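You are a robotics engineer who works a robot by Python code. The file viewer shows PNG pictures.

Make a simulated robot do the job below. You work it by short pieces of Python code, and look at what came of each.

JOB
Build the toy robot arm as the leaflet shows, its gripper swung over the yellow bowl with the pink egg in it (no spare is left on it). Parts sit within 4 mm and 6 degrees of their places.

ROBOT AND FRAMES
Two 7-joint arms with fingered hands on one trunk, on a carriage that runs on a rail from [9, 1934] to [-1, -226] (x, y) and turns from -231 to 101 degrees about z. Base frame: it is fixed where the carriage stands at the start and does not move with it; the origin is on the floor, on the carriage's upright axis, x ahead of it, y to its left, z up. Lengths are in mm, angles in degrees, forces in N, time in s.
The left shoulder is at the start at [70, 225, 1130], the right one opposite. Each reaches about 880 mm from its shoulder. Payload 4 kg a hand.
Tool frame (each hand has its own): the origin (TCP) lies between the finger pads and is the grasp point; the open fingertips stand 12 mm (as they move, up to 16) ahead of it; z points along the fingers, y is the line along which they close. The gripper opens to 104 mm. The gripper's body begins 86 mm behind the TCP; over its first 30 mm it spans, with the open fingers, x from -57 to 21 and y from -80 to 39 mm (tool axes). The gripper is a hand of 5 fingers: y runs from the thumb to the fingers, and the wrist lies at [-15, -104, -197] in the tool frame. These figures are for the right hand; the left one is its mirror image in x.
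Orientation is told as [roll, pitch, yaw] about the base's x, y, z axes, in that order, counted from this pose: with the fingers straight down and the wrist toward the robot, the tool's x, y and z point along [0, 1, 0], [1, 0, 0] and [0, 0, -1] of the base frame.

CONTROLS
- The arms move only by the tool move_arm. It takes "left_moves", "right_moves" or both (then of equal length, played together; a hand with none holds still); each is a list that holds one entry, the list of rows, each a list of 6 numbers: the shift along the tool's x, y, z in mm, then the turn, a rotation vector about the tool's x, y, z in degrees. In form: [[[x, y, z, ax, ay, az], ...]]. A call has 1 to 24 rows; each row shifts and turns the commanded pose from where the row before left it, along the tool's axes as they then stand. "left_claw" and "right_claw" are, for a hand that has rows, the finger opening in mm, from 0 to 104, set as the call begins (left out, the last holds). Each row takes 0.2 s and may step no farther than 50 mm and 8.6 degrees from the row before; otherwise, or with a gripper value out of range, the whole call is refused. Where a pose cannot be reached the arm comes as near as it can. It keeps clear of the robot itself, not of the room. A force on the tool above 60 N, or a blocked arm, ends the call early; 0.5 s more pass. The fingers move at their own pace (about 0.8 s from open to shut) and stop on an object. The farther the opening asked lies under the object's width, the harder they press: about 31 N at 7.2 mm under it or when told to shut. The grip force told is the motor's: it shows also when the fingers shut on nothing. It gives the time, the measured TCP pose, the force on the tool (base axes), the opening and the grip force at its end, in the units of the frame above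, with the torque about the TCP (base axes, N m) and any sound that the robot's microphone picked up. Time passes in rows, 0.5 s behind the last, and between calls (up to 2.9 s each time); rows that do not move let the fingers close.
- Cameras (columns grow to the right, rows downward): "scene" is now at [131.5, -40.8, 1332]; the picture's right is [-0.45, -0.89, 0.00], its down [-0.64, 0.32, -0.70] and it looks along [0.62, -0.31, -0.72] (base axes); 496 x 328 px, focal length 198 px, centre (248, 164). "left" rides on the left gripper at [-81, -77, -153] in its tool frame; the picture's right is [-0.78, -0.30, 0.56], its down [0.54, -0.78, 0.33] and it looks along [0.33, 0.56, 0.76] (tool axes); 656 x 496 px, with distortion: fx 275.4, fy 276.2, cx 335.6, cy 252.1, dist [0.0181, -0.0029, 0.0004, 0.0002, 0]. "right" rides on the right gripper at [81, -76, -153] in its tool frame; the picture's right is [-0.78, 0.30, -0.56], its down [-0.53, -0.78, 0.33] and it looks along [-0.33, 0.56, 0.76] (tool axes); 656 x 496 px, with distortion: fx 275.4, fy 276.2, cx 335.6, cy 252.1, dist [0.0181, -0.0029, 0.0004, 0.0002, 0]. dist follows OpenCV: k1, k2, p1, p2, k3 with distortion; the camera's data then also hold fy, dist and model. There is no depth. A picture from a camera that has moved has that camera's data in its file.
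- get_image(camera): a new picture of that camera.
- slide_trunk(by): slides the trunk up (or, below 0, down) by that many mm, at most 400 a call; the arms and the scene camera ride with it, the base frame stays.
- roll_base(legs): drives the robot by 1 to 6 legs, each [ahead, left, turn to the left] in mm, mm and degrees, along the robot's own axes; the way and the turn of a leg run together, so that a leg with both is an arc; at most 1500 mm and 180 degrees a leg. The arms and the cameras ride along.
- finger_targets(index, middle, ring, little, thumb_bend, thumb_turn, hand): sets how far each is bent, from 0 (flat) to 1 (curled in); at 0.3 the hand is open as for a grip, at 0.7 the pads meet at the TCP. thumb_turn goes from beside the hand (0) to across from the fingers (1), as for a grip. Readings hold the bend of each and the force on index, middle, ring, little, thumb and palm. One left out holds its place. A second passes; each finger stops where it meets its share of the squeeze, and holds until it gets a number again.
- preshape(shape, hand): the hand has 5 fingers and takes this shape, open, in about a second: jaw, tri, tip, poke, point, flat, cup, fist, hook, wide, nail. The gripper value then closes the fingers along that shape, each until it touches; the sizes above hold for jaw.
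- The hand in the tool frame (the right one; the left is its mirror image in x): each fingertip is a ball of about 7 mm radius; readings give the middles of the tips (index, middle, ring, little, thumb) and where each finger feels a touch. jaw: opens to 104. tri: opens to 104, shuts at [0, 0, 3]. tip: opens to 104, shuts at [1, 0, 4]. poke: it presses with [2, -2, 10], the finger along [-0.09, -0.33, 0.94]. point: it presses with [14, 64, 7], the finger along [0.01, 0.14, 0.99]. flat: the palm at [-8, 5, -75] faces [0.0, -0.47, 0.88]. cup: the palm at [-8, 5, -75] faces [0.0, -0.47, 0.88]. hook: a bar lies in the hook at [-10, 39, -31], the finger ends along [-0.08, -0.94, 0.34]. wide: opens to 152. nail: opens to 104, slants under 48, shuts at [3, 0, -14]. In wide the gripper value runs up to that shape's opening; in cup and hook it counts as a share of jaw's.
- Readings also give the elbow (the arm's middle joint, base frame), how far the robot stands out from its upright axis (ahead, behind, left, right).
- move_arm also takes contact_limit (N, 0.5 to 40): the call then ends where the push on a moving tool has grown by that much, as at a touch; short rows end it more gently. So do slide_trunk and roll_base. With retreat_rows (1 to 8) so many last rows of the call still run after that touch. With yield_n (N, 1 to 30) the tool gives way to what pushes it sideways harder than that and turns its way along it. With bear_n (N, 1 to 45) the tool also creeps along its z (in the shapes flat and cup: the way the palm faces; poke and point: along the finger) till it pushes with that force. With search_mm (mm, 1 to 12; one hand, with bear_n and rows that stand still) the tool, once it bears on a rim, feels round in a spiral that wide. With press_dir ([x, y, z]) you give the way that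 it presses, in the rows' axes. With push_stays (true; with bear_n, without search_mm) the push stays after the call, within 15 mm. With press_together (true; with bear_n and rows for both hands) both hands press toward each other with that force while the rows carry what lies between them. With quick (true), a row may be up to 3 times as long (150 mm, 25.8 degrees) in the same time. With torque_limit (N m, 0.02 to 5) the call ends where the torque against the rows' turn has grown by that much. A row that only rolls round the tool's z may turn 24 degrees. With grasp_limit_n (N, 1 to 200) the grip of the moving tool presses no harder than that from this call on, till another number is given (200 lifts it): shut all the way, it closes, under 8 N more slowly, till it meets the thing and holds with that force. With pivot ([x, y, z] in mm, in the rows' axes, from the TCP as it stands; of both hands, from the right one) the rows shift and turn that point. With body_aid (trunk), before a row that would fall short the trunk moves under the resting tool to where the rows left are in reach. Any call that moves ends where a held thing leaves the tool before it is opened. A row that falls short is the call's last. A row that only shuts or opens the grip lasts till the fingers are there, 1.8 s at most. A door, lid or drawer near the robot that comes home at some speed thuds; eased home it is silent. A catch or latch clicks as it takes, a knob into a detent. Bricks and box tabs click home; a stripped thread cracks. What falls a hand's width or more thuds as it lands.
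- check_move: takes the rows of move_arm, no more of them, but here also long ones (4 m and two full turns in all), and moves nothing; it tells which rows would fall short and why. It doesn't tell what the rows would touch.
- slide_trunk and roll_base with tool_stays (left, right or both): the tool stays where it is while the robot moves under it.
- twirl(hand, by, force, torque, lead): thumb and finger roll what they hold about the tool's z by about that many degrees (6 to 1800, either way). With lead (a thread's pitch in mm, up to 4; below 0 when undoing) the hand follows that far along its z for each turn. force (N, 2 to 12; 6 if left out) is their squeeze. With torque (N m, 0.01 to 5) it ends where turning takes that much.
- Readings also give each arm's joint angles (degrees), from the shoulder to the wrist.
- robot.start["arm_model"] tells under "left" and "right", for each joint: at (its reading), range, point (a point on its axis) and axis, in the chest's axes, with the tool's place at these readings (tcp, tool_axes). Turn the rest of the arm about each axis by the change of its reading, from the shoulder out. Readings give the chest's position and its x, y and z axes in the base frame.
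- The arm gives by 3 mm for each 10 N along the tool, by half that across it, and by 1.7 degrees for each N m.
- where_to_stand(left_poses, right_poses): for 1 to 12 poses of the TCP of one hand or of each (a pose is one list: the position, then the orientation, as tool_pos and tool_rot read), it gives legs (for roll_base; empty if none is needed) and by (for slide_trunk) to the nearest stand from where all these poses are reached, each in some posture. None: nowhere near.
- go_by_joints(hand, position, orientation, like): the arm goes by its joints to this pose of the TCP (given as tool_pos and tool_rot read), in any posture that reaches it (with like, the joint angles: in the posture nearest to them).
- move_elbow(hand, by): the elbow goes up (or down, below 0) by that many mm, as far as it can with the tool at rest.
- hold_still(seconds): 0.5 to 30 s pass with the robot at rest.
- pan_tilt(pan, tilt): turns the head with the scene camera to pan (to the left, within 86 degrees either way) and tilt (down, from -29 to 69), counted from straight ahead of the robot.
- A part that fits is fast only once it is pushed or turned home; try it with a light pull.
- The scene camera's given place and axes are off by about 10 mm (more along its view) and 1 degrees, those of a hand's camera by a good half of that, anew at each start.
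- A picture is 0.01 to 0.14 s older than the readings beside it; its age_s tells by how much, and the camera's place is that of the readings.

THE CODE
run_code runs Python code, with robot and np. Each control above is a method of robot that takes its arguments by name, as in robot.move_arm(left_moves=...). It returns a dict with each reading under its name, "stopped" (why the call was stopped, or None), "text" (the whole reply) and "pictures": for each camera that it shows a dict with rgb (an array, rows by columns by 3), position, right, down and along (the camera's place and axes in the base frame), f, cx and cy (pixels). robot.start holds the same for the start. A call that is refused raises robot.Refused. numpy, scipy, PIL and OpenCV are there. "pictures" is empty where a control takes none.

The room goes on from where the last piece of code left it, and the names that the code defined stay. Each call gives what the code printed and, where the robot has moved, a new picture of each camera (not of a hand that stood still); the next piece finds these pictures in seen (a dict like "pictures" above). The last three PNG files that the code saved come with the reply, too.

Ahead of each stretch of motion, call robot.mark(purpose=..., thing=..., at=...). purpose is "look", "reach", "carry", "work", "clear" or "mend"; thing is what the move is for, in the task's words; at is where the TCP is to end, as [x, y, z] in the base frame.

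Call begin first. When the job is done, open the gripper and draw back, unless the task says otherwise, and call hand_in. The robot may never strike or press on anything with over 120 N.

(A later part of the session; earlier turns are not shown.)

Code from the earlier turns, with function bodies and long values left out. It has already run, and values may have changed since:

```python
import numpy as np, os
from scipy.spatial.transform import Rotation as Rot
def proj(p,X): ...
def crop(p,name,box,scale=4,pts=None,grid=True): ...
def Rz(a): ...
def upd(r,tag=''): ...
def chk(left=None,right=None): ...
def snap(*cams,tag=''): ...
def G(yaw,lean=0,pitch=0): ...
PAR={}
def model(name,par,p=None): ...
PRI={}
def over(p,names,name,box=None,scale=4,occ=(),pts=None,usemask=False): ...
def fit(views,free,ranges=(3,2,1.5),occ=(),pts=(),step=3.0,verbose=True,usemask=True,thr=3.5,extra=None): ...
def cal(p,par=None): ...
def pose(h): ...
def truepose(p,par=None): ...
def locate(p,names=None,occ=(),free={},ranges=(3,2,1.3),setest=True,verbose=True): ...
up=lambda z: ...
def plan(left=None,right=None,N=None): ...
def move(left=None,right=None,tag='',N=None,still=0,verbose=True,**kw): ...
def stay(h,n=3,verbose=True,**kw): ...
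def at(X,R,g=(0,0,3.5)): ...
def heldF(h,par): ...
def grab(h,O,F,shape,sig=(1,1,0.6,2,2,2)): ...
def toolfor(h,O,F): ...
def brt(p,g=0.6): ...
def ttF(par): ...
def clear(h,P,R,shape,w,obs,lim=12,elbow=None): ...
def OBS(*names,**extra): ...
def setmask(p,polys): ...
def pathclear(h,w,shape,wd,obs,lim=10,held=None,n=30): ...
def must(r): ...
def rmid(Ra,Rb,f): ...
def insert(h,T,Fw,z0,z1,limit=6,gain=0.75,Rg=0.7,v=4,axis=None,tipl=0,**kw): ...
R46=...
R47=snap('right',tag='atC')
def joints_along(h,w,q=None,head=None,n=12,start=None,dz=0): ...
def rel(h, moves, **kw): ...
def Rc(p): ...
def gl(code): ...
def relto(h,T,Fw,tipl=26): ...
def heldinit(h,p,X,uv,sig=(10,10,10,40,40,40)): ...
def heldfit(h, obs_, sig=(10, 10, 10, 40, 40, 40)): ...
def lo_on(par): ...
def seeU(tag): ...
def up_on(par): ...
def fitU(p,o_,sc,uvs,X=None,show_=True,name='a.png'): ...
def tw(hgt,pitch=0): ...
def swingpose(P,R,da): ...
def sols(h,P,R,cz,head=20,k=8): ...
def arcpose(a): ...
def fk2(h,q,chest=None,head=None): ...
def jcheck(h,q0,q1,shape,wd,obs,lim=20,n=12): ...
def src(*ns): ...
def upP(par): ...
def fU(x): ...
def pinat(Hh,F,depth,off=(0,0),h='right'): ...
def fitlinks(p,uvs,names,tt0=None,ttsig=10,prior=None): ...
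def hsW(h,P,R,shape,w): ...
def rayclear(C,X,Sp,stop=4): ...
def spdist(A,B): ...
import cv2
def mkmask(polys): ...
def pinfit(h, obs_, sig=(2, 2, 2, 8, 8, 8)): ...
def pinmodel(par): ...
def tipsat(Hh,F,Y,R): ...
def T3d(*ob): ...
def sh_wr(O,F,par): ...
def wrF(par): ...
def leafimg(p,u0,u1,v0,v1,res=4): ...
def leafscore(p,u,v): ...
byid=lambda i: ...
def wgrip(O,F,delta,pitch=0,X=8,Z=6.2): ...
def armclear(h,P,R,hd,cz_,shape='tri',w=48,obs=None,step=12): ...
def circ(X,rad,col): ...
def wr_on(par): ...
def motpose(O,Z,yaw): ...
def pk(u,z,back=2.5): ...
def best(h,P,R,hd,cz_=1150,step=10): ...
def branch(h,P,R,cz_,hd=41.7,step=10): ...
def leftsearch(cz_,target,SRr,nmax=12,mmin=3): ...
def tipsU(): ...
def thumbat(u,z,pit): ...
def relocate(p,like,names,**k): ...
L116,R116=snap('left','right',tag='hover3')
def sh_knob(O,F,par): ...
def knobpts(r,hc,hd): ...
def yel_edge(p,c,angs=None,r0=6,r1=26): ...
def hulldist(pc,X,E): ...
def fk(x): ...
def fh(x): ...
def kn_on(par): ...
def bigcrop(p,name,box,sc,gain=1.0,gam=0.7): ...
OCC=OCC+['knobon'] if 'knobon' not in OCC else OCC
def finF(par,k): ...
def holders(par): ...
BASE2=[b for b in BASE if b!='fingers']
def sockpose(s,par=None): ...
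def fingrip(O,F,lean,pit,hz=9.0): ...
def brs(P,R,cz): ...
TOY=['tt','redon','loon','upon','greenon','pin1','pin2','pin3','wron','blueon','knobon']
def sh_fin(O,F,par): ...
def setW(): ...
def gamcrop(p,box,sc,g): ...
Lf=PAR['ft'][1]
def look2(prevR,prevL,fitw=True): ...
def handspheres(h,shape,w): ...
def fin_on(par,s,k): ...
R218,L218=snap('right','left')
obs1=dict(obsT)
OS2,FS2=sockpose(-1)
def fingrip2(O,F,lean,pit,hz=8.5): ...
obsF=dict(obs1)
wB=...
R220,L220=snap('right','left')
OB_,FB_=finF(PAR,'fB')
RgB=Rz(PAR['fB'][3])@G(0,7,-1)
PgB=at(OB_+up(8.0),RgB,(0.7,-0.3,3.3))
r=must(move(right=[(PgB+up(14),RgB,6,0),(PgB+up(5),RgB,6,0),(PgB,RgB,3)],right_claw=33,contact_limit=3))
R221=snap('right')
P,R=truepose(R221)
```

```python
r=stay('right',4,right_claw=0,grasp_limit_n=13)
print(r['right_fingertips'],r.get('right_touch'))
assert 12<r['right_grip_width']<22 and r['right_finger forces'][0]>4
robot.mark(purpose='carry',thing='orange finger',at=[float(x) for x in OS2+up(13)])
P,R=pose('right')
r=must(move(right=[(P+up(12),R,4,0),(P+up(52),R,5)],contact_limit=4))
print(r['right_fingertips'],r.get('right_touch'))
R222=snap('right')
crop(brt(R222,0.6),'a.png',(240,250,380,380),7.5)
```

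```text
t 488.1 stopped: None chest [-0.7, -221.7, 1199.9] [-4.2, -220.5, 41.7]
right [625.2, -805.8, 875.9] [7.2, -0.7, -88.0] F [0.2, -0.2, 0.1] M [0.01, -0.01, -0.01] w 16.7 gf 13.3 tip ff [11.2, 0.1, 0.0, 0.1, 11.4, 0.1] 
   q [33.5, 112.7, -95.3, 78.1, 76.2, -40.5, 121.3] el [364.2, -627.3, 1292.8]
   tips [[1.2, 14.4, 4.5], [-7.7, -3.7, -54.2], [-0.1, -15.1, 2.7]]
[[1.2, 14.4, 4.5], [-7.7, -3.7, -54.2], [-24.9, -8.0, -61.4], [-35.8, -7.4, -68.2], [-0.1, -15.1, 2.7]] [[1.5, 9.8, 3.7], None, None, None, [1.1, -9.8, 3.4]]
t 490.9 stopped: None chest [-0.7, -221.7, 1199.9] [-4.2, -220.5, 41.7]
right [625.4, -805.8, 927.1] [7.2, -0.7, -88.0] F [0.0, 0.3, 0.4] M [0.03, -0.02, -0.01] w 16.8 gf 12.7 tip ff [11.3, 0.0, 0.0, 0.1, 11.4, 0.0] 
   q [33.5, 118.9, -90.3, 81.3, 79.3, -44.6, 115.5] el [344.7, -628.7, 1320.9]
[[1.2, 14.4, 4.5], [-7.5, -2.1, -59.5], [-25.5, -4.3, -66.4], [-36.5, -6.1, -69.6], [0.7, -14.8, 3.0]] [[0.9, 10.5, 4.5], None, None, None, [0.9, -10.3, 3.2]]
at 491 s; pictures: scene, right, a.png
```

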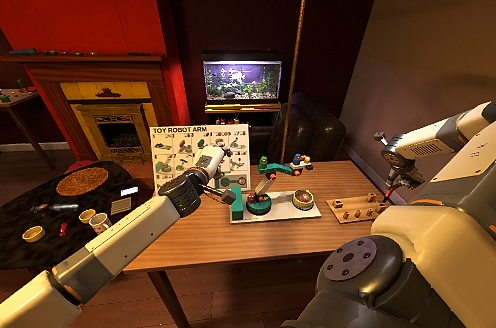

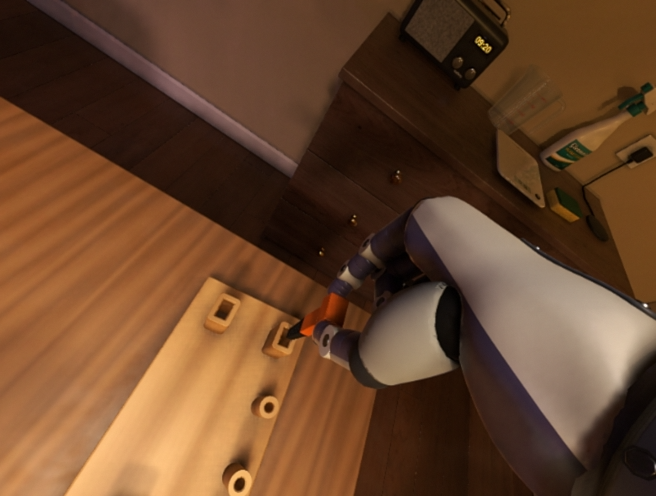

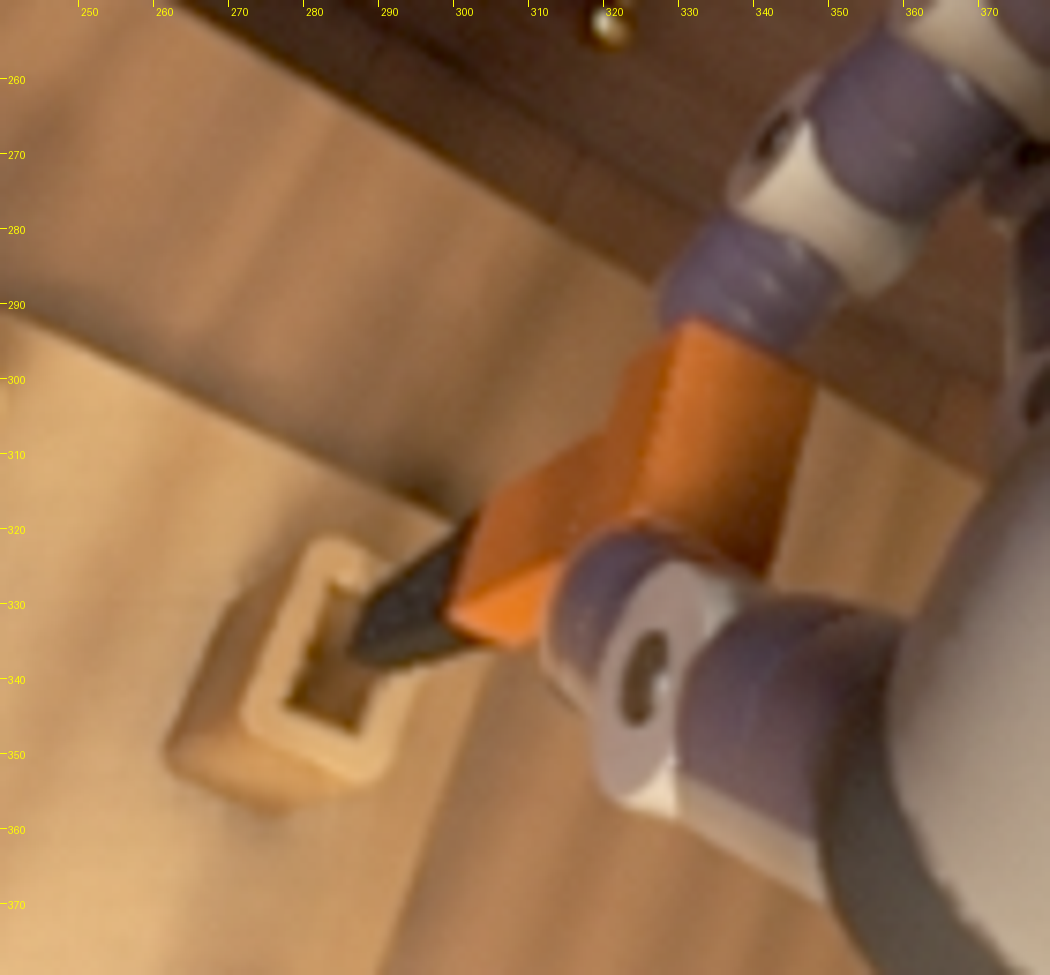

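```python
setmask(R222,[[(310,335),(318,319),(330,318),(343,326),(350,300),(331,290),(325,290),(336,265),(365,218),(410,198),(440,192),(656,192),(656,496),(520,496),(470,400),(450,372),(385,388),(360,384),(348,370),(318,358)]])
relocate(R222,R220,['rack2','fhold'],occ=['fhold','rack2'],ranges=(3,2,1.3))
P2_,R2_=truepose(R221); t_=R2_.T@(OB_-P2_)+np.array([0.5,0.5,-0.3]); Rr_=R2_.T@Rz(PAR['fB'][3])
grab('right',pose('right')[0]+pose('right')[1]@t_,pose('right')[1]@Rr_,sh_fin,sig=(1.0,1.0,0.7,3,3,3))
fit([(R222,['held_right'])],{'held_right':None},ranges=(3,2,1.3),occ=['held_right'],step=1.2); print(heldF('right',PAR))
over(brt(R222,0.6),['held_right'],'a.png',box=(270,280,360,350),scale=10,occ=['held_right'],usemask=True)
relocate(L220,L218,['plate','leaf','drum','cover2','pole'],occ=OCC,ranges=(3,2,1.3))
fit([(L220,TOY)],{'tt':None,'upT':[1,2],'wrT':[1]},ranges=(3,2,1.3),occ=OCC,step=1.5)
OS2,FS2=sockpose(-1); print(OS2,np.degrees(Rot.from_matrix(FS2).as_euler('ZYX')))
obsT=OBS(*BASE2,'loon','upon','greenon','redon','bowlsolid','pin2','wron','blueon','pin3','knobon','fin1','fhold')
Ph,Rh=toolfor('right',OS2+FS2[:,2]*(Lf+24),FS2)
P,R=pose('right')
wC=[(P+np.array([8,10,50.]),rmid(R,Rh,0.1),22,30),(np.array([680,-650,1075.]),rmid(R,Rh,0.7),36,60),(Ph+np.array([-6,-30,4.]),Rh,26,15),(Ph,Rh,14)]
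pathclear('right',wC,'tip',18,obsT,35,held=True,n=40)
joints_along('right',wC+[(*toolfor('right',OS2,FS2),10)],n=8); print(len(plan(None,wC)['right']),Ph, np.array(proj(cal(L220),OS2+up(24))).ravel())
```

```text
rms [(233, 244, 0.54)]
  i_233 [ 0.21  0.51  0.57  0.02  0.06 -0.24] +- [0.3  0.29 0.27 0.06 0.06 0.05]
  tool [ 625.12 -805.39  926.56] [  6.98  -0.82 -87.85] | minus est [-0.63  0.16 -1.41] | minus reading [-0.28  0.41 -0.54]
rms [(233, 257, 0.23)]
  held_right [-0.02 -0.4  -0.26  0.62  0.42 -1.09] +- [0.32 0.33 0.59 0.21 0.14 0.45]
(array([-1.01, -0.51, 11.32]), array([[ 0.03,  0.99,  0.12],
       [ 1.  , -0.03,  0.02],
       [ 0.03,  0.12, -0.99]]))
rms [(231, 371, 0.29)]
  i_231 [ 0.08  0.15  0.25 -0.01 -0.04 -0.14] +- [0.29 0.27 0.2  0.03 0.03 0.03]
  tool [ 660.07 -190.7  1043.71] [  0.06 -47.1  -21.99] | minus est [-0.18 -0.04 -0.3 ] | minus reading [-0.83  0.1   0.41]
rms [(231, 1421, 0.48)]
  tt [-77.79] +- [0.03]
  upT [-0.6   2.03 -1.15  0.3 ] +- [0.02 0.09]
  wrT [ 0.04 -0.32  1.51  0.65] +- [0.11]
[ 719.14 -511.01  973.48] [-77.12   2.5   -0.56]
path: [(13.6, ('held', 'knobon'), 39), (18.3, ('held', 'fhold'), 0), (22.2, ('held', 'wron'), 39), (33.7, ('held', 'blueon'), 39)]
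[ 632. -795.  967.] [ 32. 123. -85.  83.  83. -48. 111.] [ 334. -623. 1342.] 522
[ 660. -714. 1032.] [ 28. 128. -69.  91.  84. -59. 111.] [ 327. -608. 1374.] 492
[ 689. -624. 1076.] [ 20. 128. -51.  94.  88. -69. 113.] [ 344. -586. 1391.] 479
[ 714. -546. 1085.] [  9. 126. -35.  94.  89. -75. 117.] [ 378. -563. 1390.] 479
[ 720. -517. 1064.] [  4. 123. -30.  95.  87. -77. 122.] [ 398. -555. 1380.] 475
[ 720. -514. 1033.] [  1. 121. -30.  96.  85. -74. 126.] [ 409. -554. 1368.] 472
[ 719. -512. 1001.] [ -2. 119. -30.  96.  83. -72. 129.] [ 420. -552. 1356.] 470
[ 719. -512.  985.] [ -4. 118. -30.  96.  82. -70. 131.] [ 425. -551. 1350.] 470
15 [ 720.97 -515.69 1082.04] [643.43 107.79]
at 491 s; pictures: a.png
```

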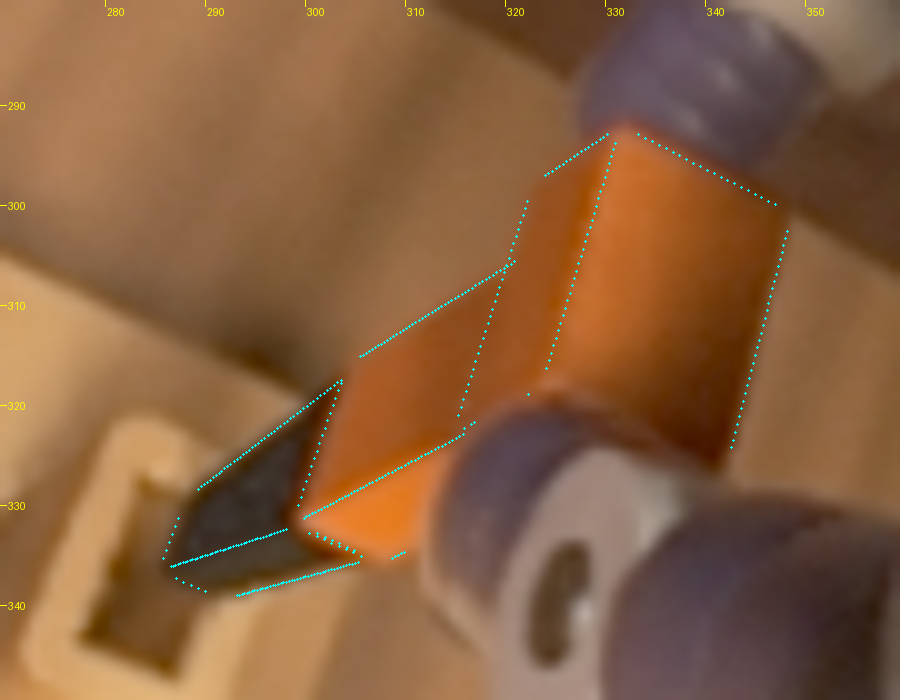

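```python
r=must(move(right=wC,still=1))
print(r['right_fingertips'],r.get('right_touch'))
R223,L223=snap('right','left'); R223['mask']=R222['mask']; L223['mask']=L116['mask'].copy()
OCC=OCC+['fin1'] if 'fin1' not in OCC else OCC
relocate(L223,L220,['plate','leaf','drum','cover2','pole'],occ=OCC,ranges=(3,2,1.3))
locate(R223,['plate','bowlon','pole','rack2','fhold'],occ=OCC+['held_right','rack2'],ranges=(5,3,2,1.3))
setW(); PRI['fW']=(PAR['fW'].copy(),np.array([1.5,1.5,1.5,4,3,3.]))
fit([(R223,['wron','blueon','knobon','upon','fin1']),(L223,['wron','blueon','knobon','upon','pin3','loon','greenon'])],{'loT':[2,3],'upT':[1,2,3],'wrT':[0,1,2,3],'i_%d'%R223['id']:None},ranges=(3,2,1.3),occ=OCC+['finW'],step=1.5) if False else None
over(brt(R223,0.6),['finW','wron','knobon','fin1','blueon','plate'],'a.png',box=(200,275,360,415),scale=6.5,occ=['finW','knobon','wron','fin1','blueon'],usemask=True)
over(brt(L223,0.6),['finW','blueon','wron'],'b.png',box=(556,10,656,160),scale=7,occ=['finW','blueon','wron'],usemask=True)
```

```text
(off target by [ 0.13 -1.31 -2.74] 0.2 )
t 494.3 stopped: None chest [-0.5, -221.7, 1198.7] [-4.2, -220.5, 41.7]
right [721.1, -517.0, 1079.3] [6.0, 1.1, -78.5] F [0.1, 0.0, 0.3] M [0.01, 0.04, -0.04] w 17.0 gf 13.5 tip ff [11.9, 0.1, 0.0, 0.0, 11.8, 0.0] 
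   q [9.2, 119.2, -26.9, 94.2, 83.3, -84.0, 119.8] el [392.4, -575.2, 1357.8]
[[1.2, 14.4, 4.5], [-7.5, -2.1, -59.5], [-25.5, -4.3, -66.4], [-36.5, -6.1, -69.6], [1.5, -14.5, 2.5]] [[1.5, 10.0, 3.5], None, None, None, [1.3, -9.9, 2.7]]
rms [(235, 359, 0.26)]
  i_235 [ 0.2   0.11  0.32 -0.02 -0.04 -0.13] +- [0.29 0.27 0.2  0.03 0.03 0.03]
  tool [ 660.3  -190.52 1043.49] [  0.06 -47.07 -21.96] | minus est [ 0.23  0.18 -0.22] | minus reading [-0.9  -0.02  0.39]
rms [(234, 246, 0.41)]
  i_234 [ 0.78  0.52  0.04 -0.1   0.17 -0.17] +- [0.36 0.36 0.28 0.04 0.04 0.04]
  tool [ 721.93 -517.48 1079.81] [  5.78   1.12 -78.37] | minus est [ 0.83 -0.48  0.51] | minus reading [ 0.83 -0.48  0.51]
at 494 s; pictures: scene, right, a.png, b.png
```

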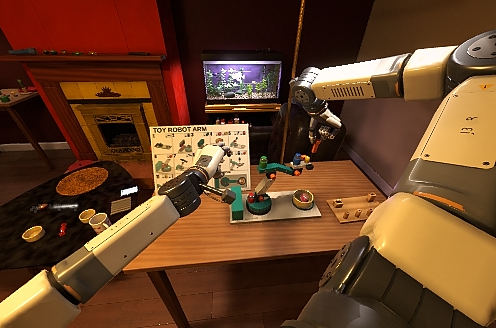

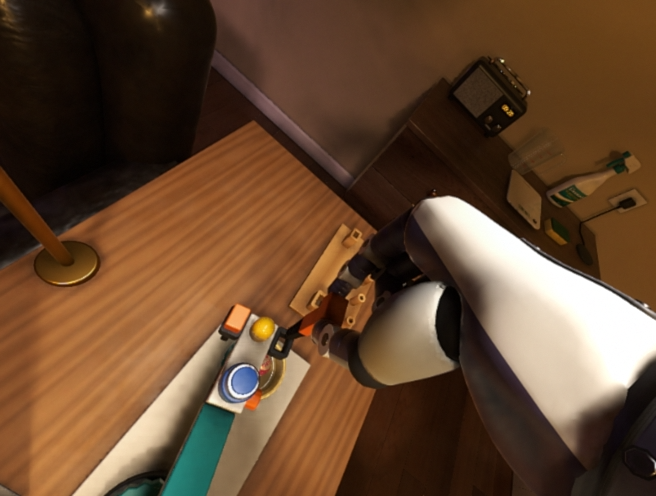

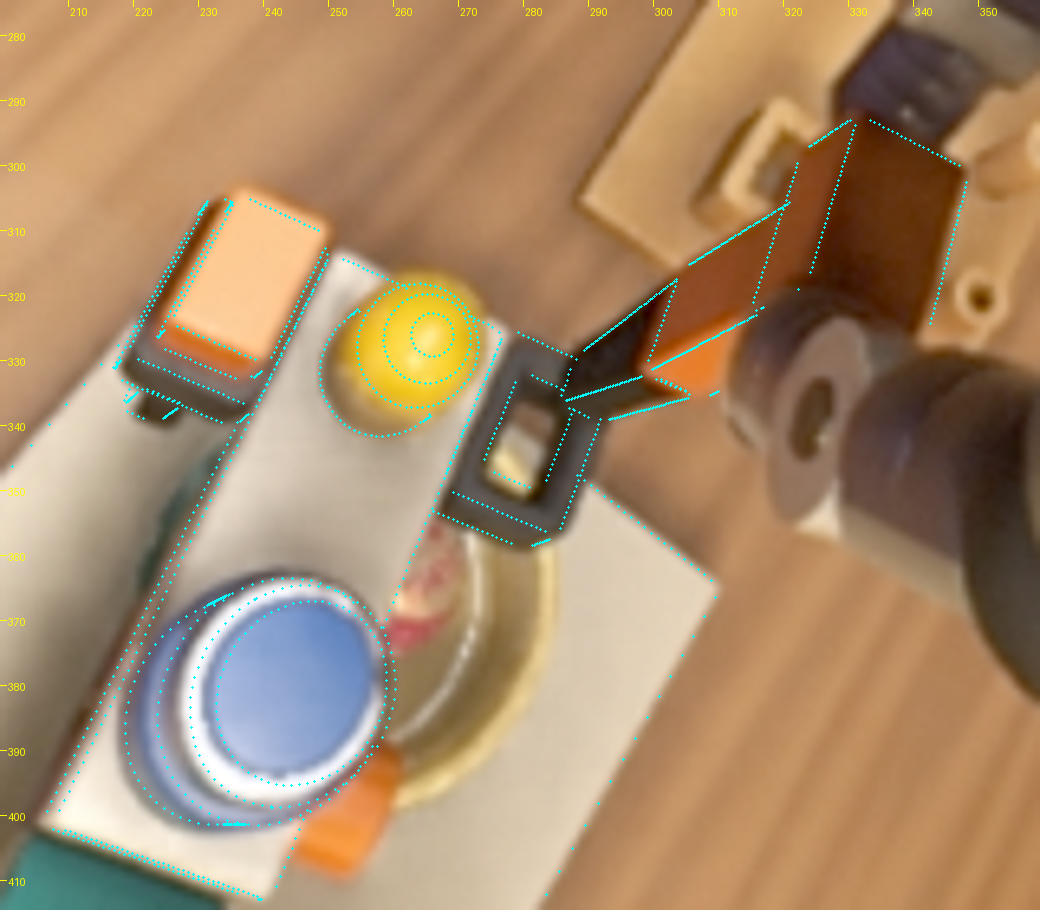

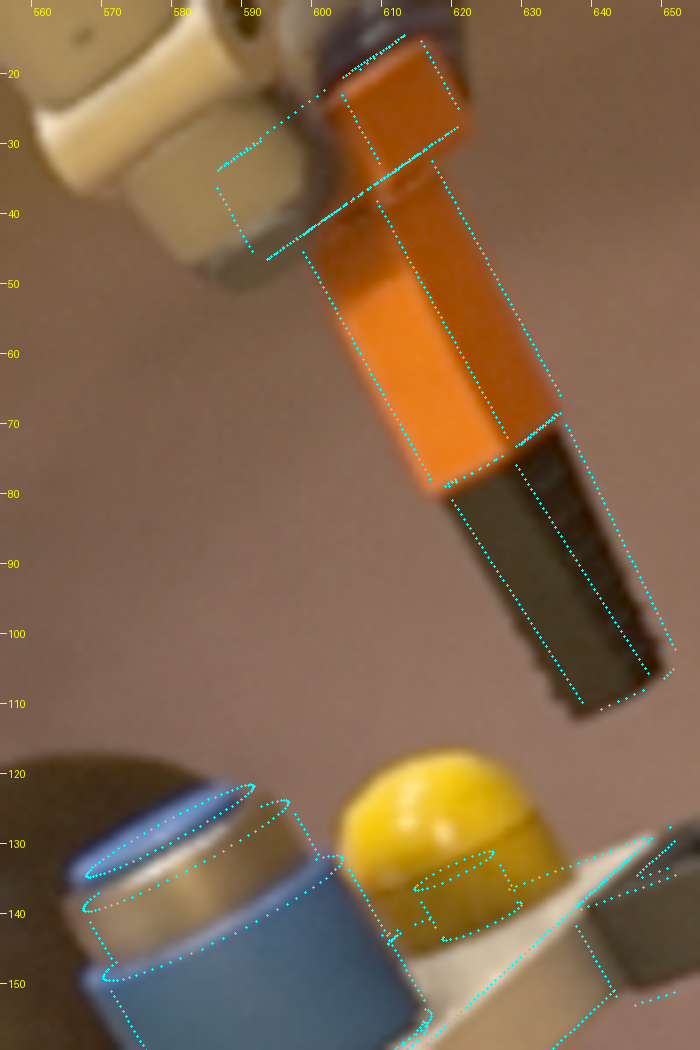

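```python
cv2.fillPoly(L223['mask'],[np.array([(540,0),(630,0),(624,18),(612,16),(602,24),(604,36),(598,46),(586,52),(540,50)],np.int32)],1)
fit([(R223,['finW']),(L223,['finW'])],{'fW':None},ranges=(3,2,1.3),occ=['finW'],step=1.2)
fit([(R223,['wron','blueon','knobon','upon']),(L223,['wron','blueon','knobon','upon','pin3'])],{'upT':[1,2,3],'wrT':[0,1,2,3]},ranges=(2,1.3),occ=OCC+['finW'],step=1.5)
grab('right',*finF(PAR,'fW'),sh_fin,sig=(1,1,0.5,3,2,2)); print(heldF('right',PAR))
OS2,FS2=sockpose(-1); print(OS2); relto('right',OS2,FS2,Lf)
over(brt(R223,0.6),['finW','wron','knobon','fin1'],'a.png',box=(250,295,330,370),scale=12,occ=['finW','knobon','wron','fin1','blueon'],usemask=True)
```

```text
rms [(234, 253, 0.26), (235, 260, 0.21)]
  fW [ 722.3  -517.43 1067.82  -78.53    3.77   -0.19] +- [0.04 0.08 0.07 0.26 0.12 0.06]
rms [(234, 677, 0.53), (235, 721, 0.51)]
  upT [-0.6   1.89 -0.32  0.16] +- [0.04 0.11 0.03]
  wrT [-0.33 -0.51  0.31  0.34] +- [0.09 0.06 0.13 0.09]
(array([-0.85,  0.25, 11.97]), array([[-0.01,  0.99,  0.1 ],
       [ 1.  ,  0.  ,  0.05],
       [ 0.05,  0.1 , -0.99]]))
[ 718.67 -510.78  973.8 ]
root [ 3.73  0.55 94.25] tip [ 1.66  1.6  20.97] rot [ 0.81  1.63 -0.94]
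at 494 s; pictures: a.png
```

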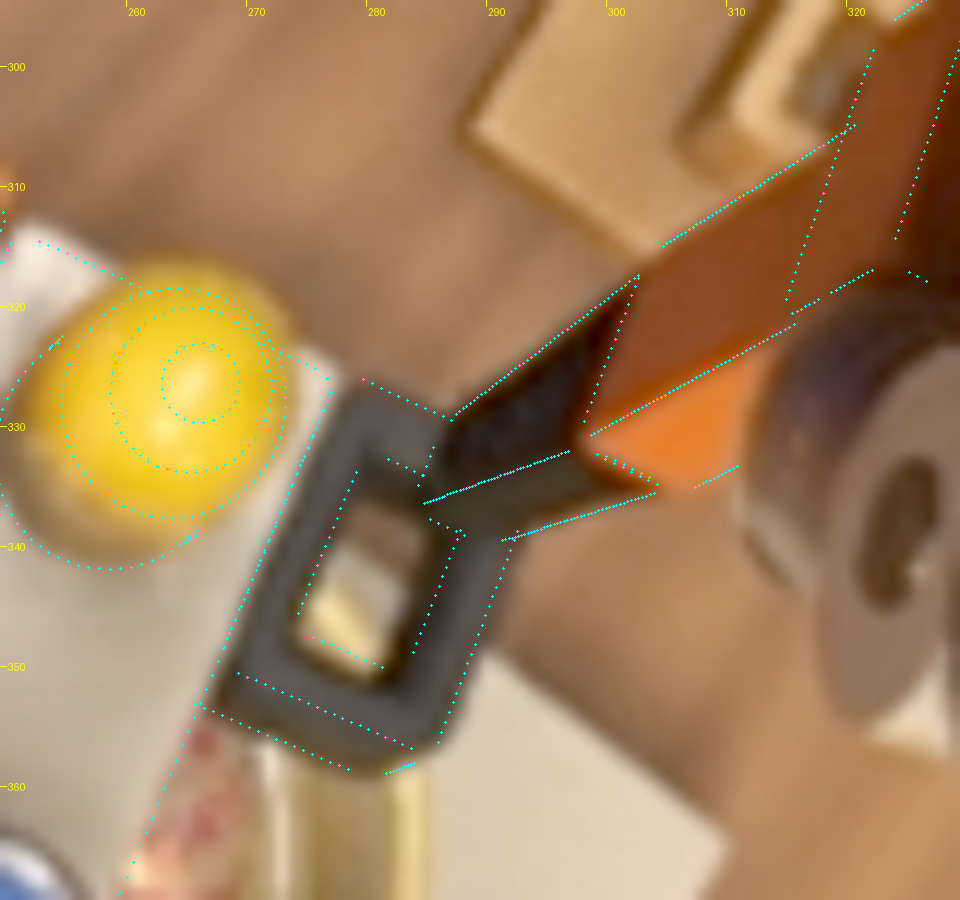

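```python
robot.mark(purpose='work',thing='orange finger into its socket',at=[float(x) for x in toolfor('right',OS2,FS2)[0]])
r=insert('right',OS2,FS2,Lf+11,Lf+5,limit=2.0,gain=0.85,Rg=0.85,v=3.5,tipl=Lf)
R224,L224=snap('right','left'); R224['mask']=R222['mask']; L224['mask']=L116['mask'].copy()
relocate(L224,L223,['plate','leaf','drum','cover2','pole'],occ=OCC,ranges=(3,2,1.3))
relocate(R224,R223,['plate','bowlon','pole','rack2','upon','wron','blueon','knobon'],occ=OCC+['held_right','rack2'],ranges=(4,3,2,1.3))
setW(); PRI['fW']=(PAR['fW'].copy(),np.array([.6,.6,.5,4,2,2.]))
uv=np.array(proj(cal(L224),PAR['fW'][:3])).ravel(); cv2.circle(L224['mask'],(int(uv[0])-14,int(uv[1])-4),16,1,-1)
fit([(R224,['finW']),(L224,['finW'])],{'fW':None},ranges=(2,1.3),occ=['finW','blueon','knobon'],step=1.2)
grab('right',*finF(PAR,'fW'),sh_fin,sig=(1,1,0.5,3,2,2)); print(heldF('right',PAR))
over(brt(R224,0.6),['finW','wron','knobon'],'a.png',box=(255,285,350,365),scale=10,occ=['finW','knobon','wron'],usemask=True)
over(brt(L224,0.6),['finW','wron'],'b.png',box=(576,30,656,160),scale=8,occ=['finW','blueon','knobon','wron'],usemask=True)
relto('right',OS2,FS2,Lf)
```

```text
t 495.8 stopped: None chest [-0.7, -221.9, 1198.7] [-4.2, -220.5, 41.7]
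right [720.0, -513.0, 1063.0] [5.2, -0.4, -77.8] F [0.6, -0.1, 0.2] M [0.0, 0.04, -0.01] w 17.0 gf 12.8 tip ff [11.8, 0.0, 0.1, 0.1, 11.8, 0.0] 
   q [7.0, 118.1, -26.4, 95.6, 81.2, -83.9, 121.7] el [400.1, -572.9, 1349.1]
now [ 0.28 -0.04 77.89] [ 0.12  0.24 -0.14]
rms [(237, 357, 0.27)]
  i_237 [ 0.19  0.13  0.2  -0.02 -0.04 -0.13] +- [0.29 0.27 0.2  0.03 0.03 0.03]
  tool [ 660.11 -190.64 1043.66] [  0.08 -47.09 -21.99] | minus est [-0.2  -0.12  0.17] | minus reading [-0.89 -0.04  0.36]
rms [(236, 557, 0.5)]
  i_236 [-0.48  0.72  0.11 -0.15  0.2  -0.2 ] +- [0.14 0.18 0.21 0.03 0.02 0.03]
  tool [ 719.34 -513.57 1062.93] [  4.99  -0.43 -77.74] | minus est [-0.95 -0.17 -0.68] | minus reading [-0.66 -0.57 -0.07]
rms [(236, 245, 0.35), (237, 219, 0.23)]
  fW [ 719.8  -513.49 1051.53  -77.68    2.19   -0.95] +- [0.05 0.08 0.08 0.27 0.13 0.07]
(array([-0.53, -0.06, 11.4 ]), array([[-0.  ,  0.99,  0.1 ],
       [ 1.  , -0.  ,  0.05],
       [ 0.05,  0.1 , -0.99]]))
root [-0.03 -0.77 77.78] tip [-0.09 -0.76  4.47] rot [ 0.01  0.04 -0.11]
at 496 s; pictures: scene, right, a.png, b.png
```

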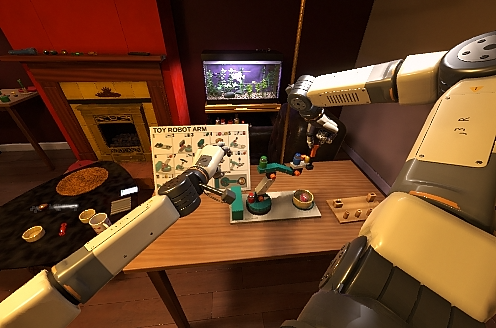

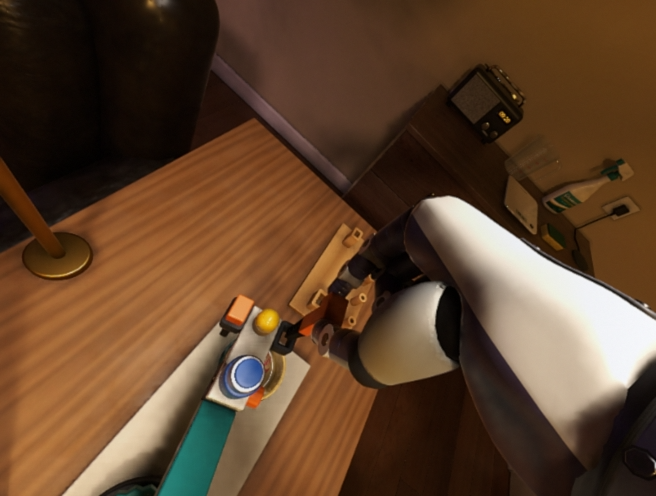

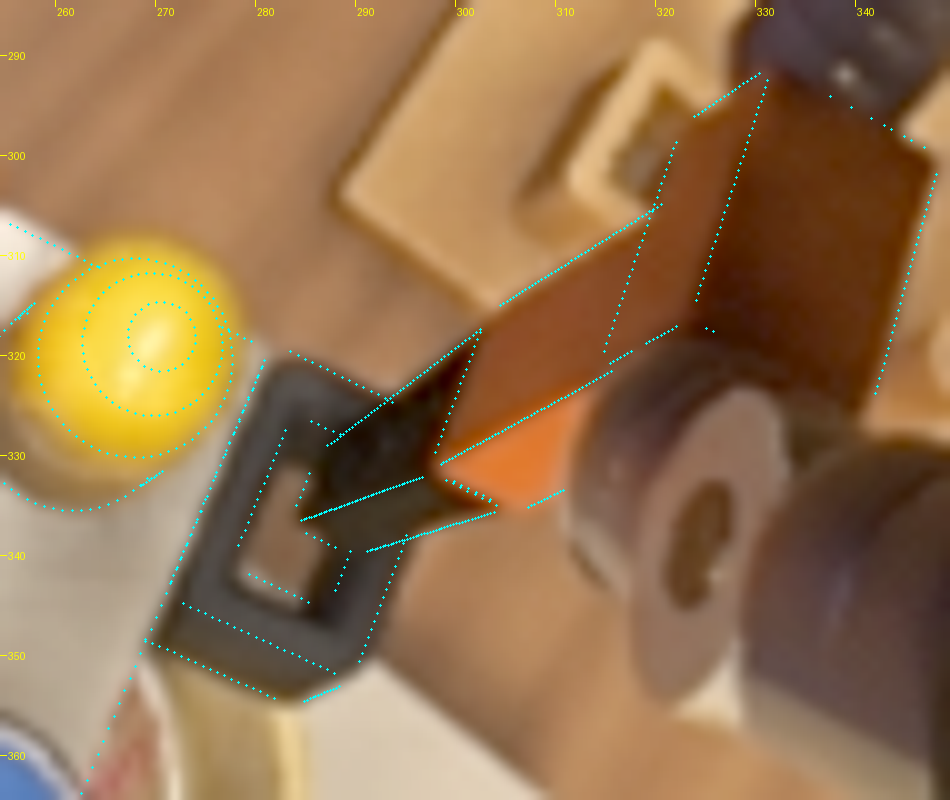

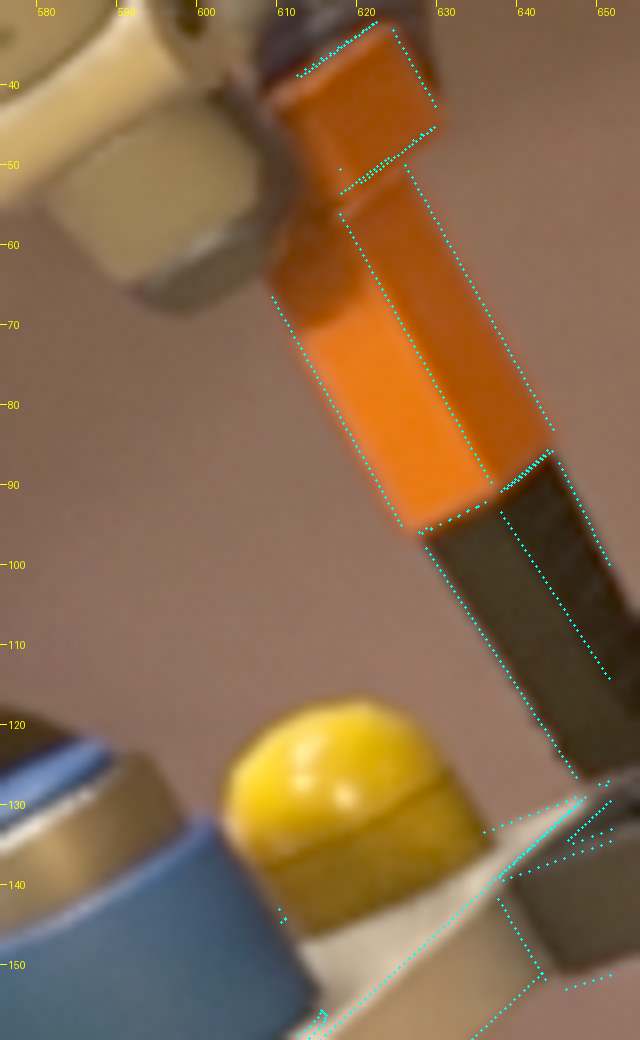

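```python
r=insert('right',OS2,FS2,Lf+2,1.0,limit=2.2,gain=0.6,Rg=0.5,v=3.4,tipl=Lf)
print(r['right_fingertips'],r.get('right_touch'))
R225,L225=snap('right','left')
crop(brt(R225,0.6),'a.png',(255,265,380,375),8)
crop(brt(L225,0.6),'b.png',(556,60,656,220),6.5)
```

```text
(off target by [0.87 1.15 2.4 ] 0.2 )
t 500.9 stopped: None chest [-0.9, -222.2, 1198.1] [-4.2, -220.5, 41.7]
right [718.8, -509.8, 988.6] [5.2, -0.4, -77.8] F [0.4, 0.0, 0.2] M [-0.02, 0.0, -0.02] w 17.0 gf 12.5 tip ff [11.1, 0.0, 0.0, 0.0, 11.0, 0.0] 
   q [1.8, 112.0, -27.7, 96.6, 75.1, -79.7, 128.6] el [422.4, -575.4, 1316.2]
now [-1.04  0.79  3.38] [ 0.22  0.07 -0.15]
[[1.2, 14.4, 4.5], [-7.5, -2.1, -59.5], [-25.5, -4.3, -66.4], [-36.5, -6.1, -69.6], [0.9, -14.9, 3.4]] [[1.4, 10.3, 3.7], None, None, None, [1.0, -10.4, 2.8]]
at 501 s; pictures: scene, right, a.png, b.png
```

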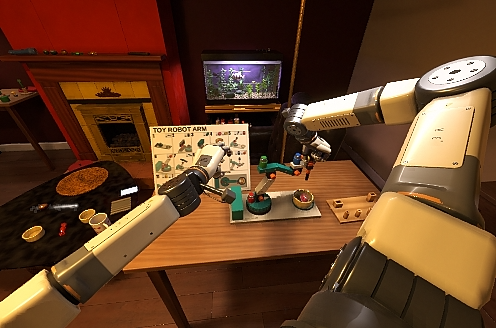

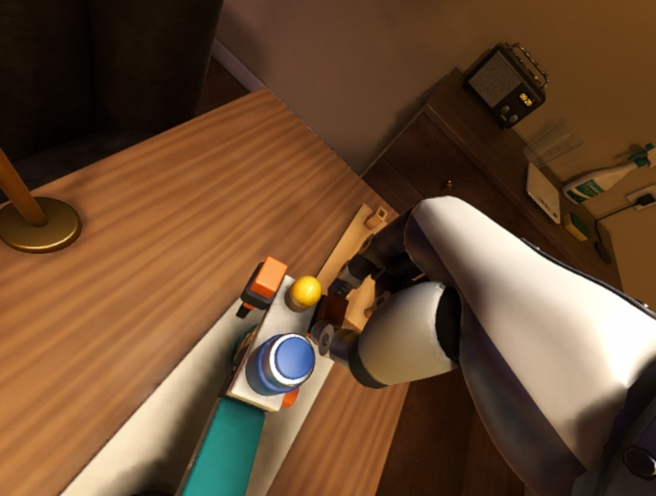

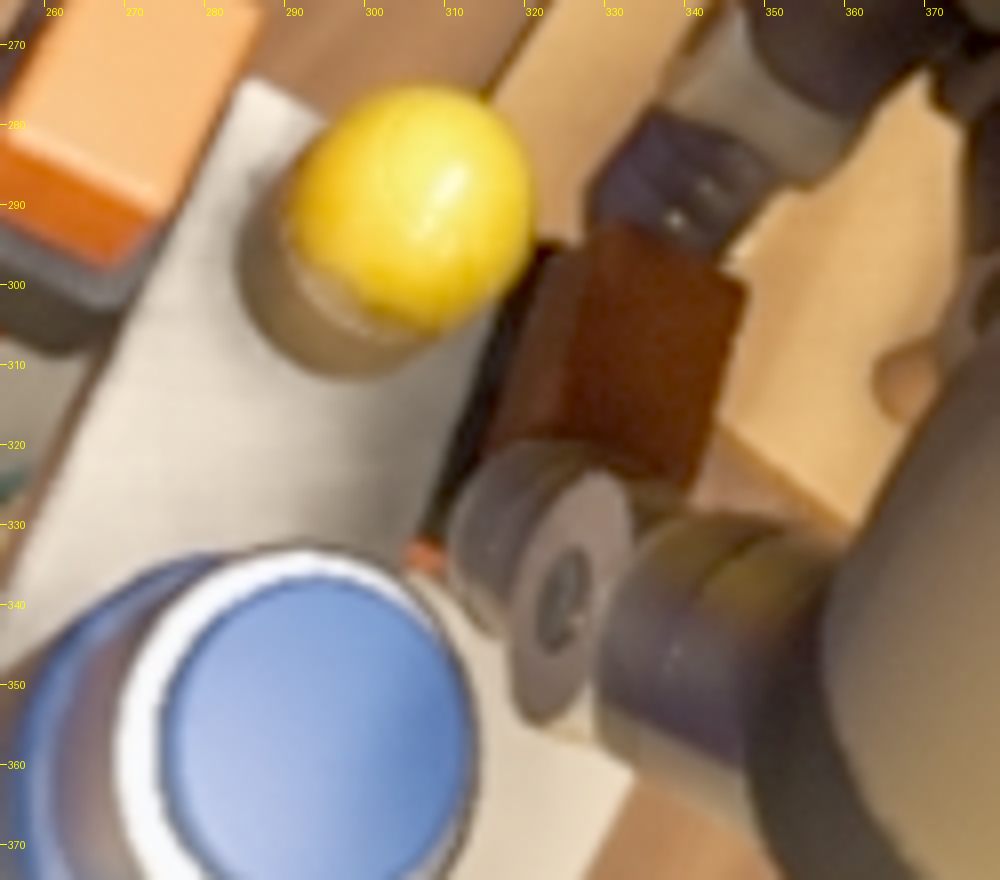

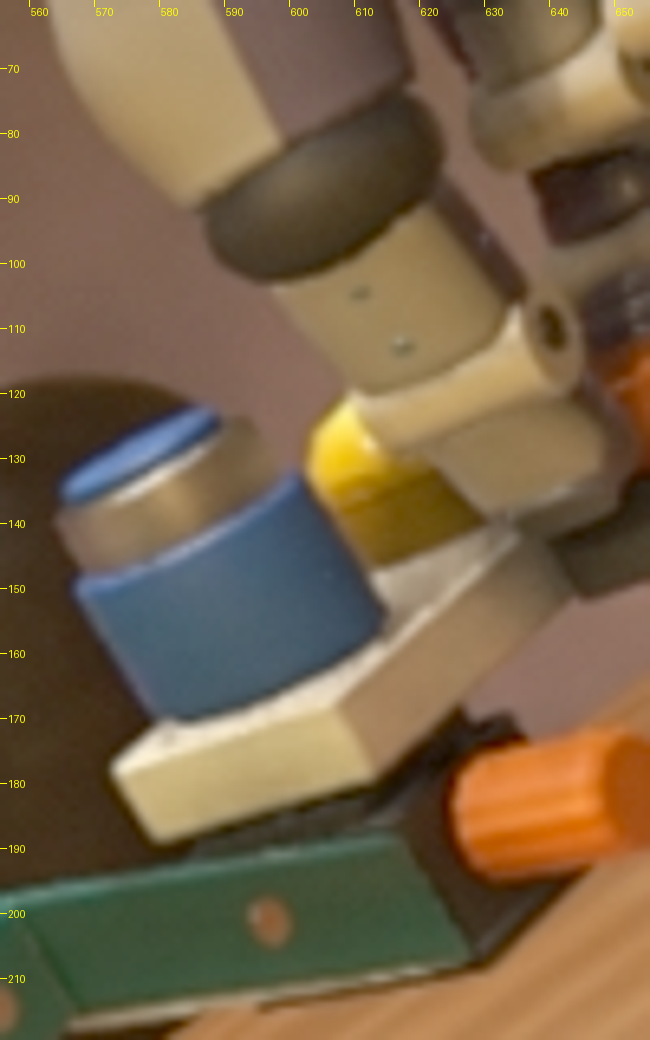

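```python
r=rel('right',[(FS2@np.array([0.6,-0.3,-4.5]),3)],contact_limit=2.0)
print(r['right_fingertips'],r.get('right_touch'))
R226,L226=snap('right','left'); R226['mask']=R222['mask']; L226['mask']=L116['mask'].copy()
relocate(R226,R224,['plate','pole','rack2'],occ=OCC+['held_right','rack2'],ranges=(5,3,2,1.3))
fit([(R226,['wron','blueon','knobon','upon','fin1'])],{'upT':[1,3],'wrT':[1,2,3]},ranges=(3,2,1.3),occ=OCC+['held_right'],step=1.5)
OS2,FS2=sockpose(-1); relto('right',OS2,FS2,Lf)
over(brt(R226,0.6),['held_right','wron','knobon','fin1','blueon'],'a.png',box=(230,245,380,400),scale=6.5,occ=['held_right','knobon','wron','fin1','blueon'],usemask=True)
print(ttF(PAR)[0], PAR['tt'])
print([o.verts().mean(0) for o in model('bowlsolid',PAR) if getattr(o,'planes',None)])
```

```text
>> ["stopped in row 3 (right hand): the force on the tool changed by as much as was asked; the commanded pose now lies on the row's line, as far along as the tool got"]
t 502.3 stopped: stopped in row 3 (right hand): the force on the tool changed by as much as was asked; the commanded pose now lies on the row's line, as far along as the tool got chest [-1.1, -222.2, 1198.0] [-4.2, -220.5, 41.7]
right [716.6, -510.6, 984.8] [5.2, -0.2, -77.8] F [-0.6, -0.9, 1.4] M [0.0, 0.01, 0.01] w 17.1 gf 12.5 tip ff [11.5, 0.1, 0.0, 0.0, 11.1, 0.1] 
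   q [2.1, 112.0, -28.2, 96.9, 75.0, -79.4, 128.9] el [421.9, -575.6, 1317.0]
   tips [1.2, 14.4, 4.5] [0.9, -14.9, 3.4]
[[1.2, 14.4, 4.5], [-7.5, -2.1, -59.5], [-25.5, -4.3, -66.4], [-36.5, -6.1, -69.6], [0.9, -14.9, 3.4]] [[1.2, 9.8, 4.6], None, None, None, [1.4, -9.8, 2.1]]
rms [(240, 179, 0.5)]
  i_240 [ 0.61  0.77  0.29 -0.12  0.13 -0.09] +- [0.31 0.33 0.25 0.05 0.05 0.04]
  tool [ 717.17 -510.77  985.78] [  5.1   -0.36 -77.76] | minus est [ 0.57 -0.17  0.98] | minus reading [ 0.57 -0.17  0.98]
rms [(240, 976, 0.51)]
  upT [-0.6   1.3  -0.32  0.07] +- [0.05 0.02]
  wrT [-0.33  0.64  0.55  0.23] +- [0.04 0.05 0.06]
root [-0.57 -0.56  0.09] tip [  0.01  -0.71 -73.22] rot [-0.12 -0.45  0.07]
[ 698.87 -319.57  831.19] [-77.79]
[array([ 699.27, -507.36,  814.33])]
at 502 s; pictures: scene, a.png
```

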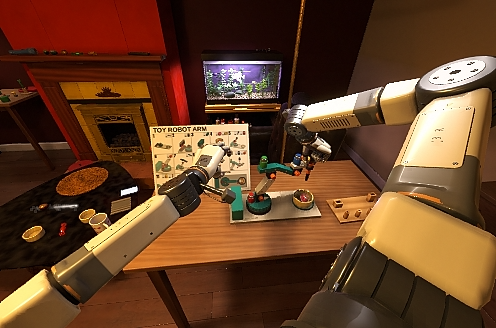

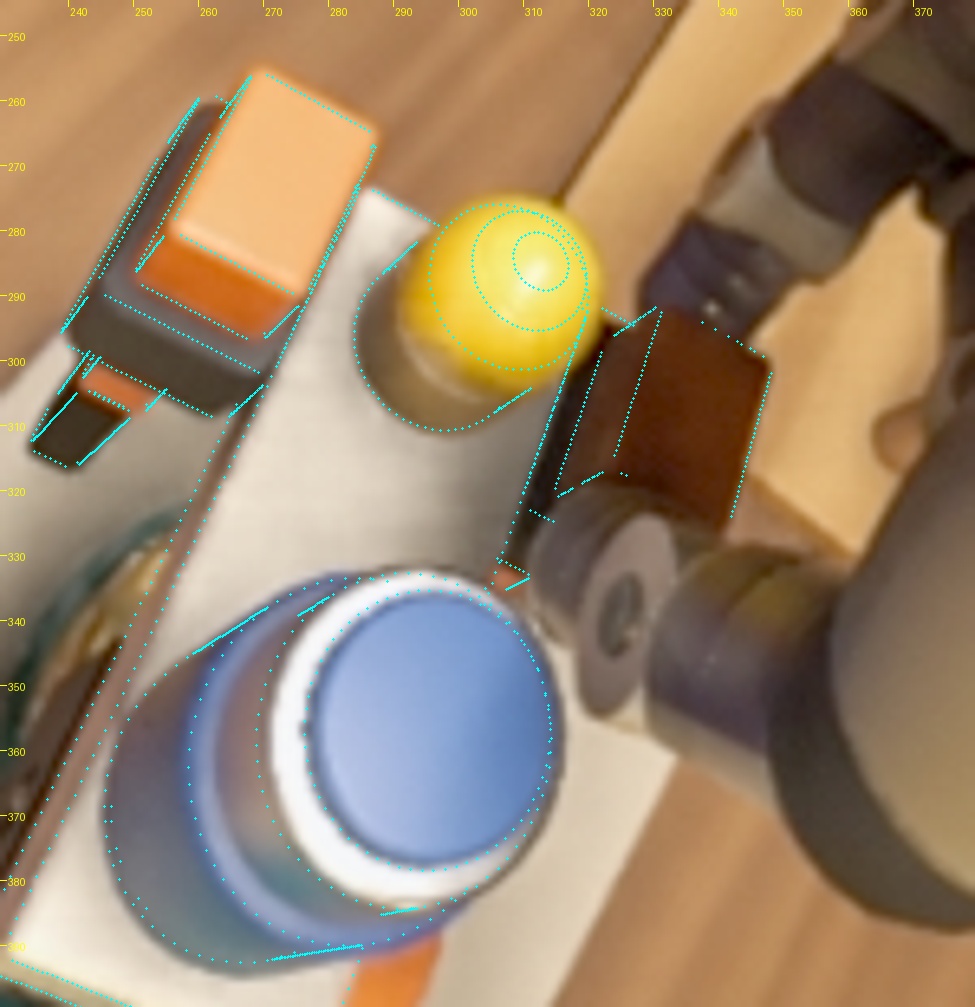

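```python
TCc=ttF(PAR)[0].copy(); Kn=kn_on(PAR)[0]; a0=np.degrees(np.arctan2(Kn[1]-TCc[1],Kn[0]-TCc[0])); print(Kn,a0)
P0s,R0s=pose('right')
def swingpose(a):
    d=P0s-TCc; return TCc+Rz(a)@d+up(0.3),Rz(a)@R0s
da=-90.1-a0-0.6; print(da,swingpose(da)[0])
w=[(*swingpose(da*f),3.2,0) for f in (0.25,0.5,0.75)]+[(*swingpose(da),3.2)]
print(chk(right=w)['text'][:60])
robot.mark(purpose='work',thing='toy arm: swing its gripper over the yellow bowl',at=[float(x) for x in swingpose(da)[0]])
r=move(right=w,contact_limit=6)
print(r['right_fingertips'],r.get('right_touch'))
R227,L227=snap('right','left'); R227['mask']=R222['mask']; L227['mask']=L116['mask'].copy()
crop(brt(R227,0.6),'a.png',(200,220,400,430),5)
crop(brt(L227,0.7),'b.png',(400,60,656,496),2.4)
```

```text
[ 740.61 -505.83  974.08] -77.36871416296519
-13.331285837034804 [ 672.59 -509.84  986.08]
check (15 rows): every row is in reach
right fingertips at the last pose, as now bent (base frame): [[675.0, -523.0, 981.0], [660.0, -506.0, 1043.0], [643.0, -504.0, 1049.0], [631.0, -502.0, 1052.0], [675.0, -494.0, 982.0]]
every row is in reach
right fingertips at the last pose, as 
t 505.7 stopped: None chest [-1.0, -222.3, 1198.0] [-4.2, -220.5, 41.7]
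right [672.2, -509.3, 985.0] [5.3, -0.2, -91.0] F [0.5, -0.4, 1.2] M [0.0, -0.03, 0.03] w 16.8 gf 13.3 tip ff [12.0, 0.0, 0.1, 0.0, 11.0, 0.0] 
   q [4.4, 113.8, -30.8, 102.4, 80.4, -86.0, 142.5] el [415.0, -577.7, 1326.7]
[[1.2, 14.4, 4.5], [-7.5, -2.1, -59.5], [-25.5, -4.3, -66.4], [-36.5, -6.1, -69.6], [0.9, -14.9, 3.4]] [[0.4, 10.1, 4.3], None, None, None, [0.4, -10.2, 3.4]]
at 506 s; pictures: scene, right, a.png, b.png
```

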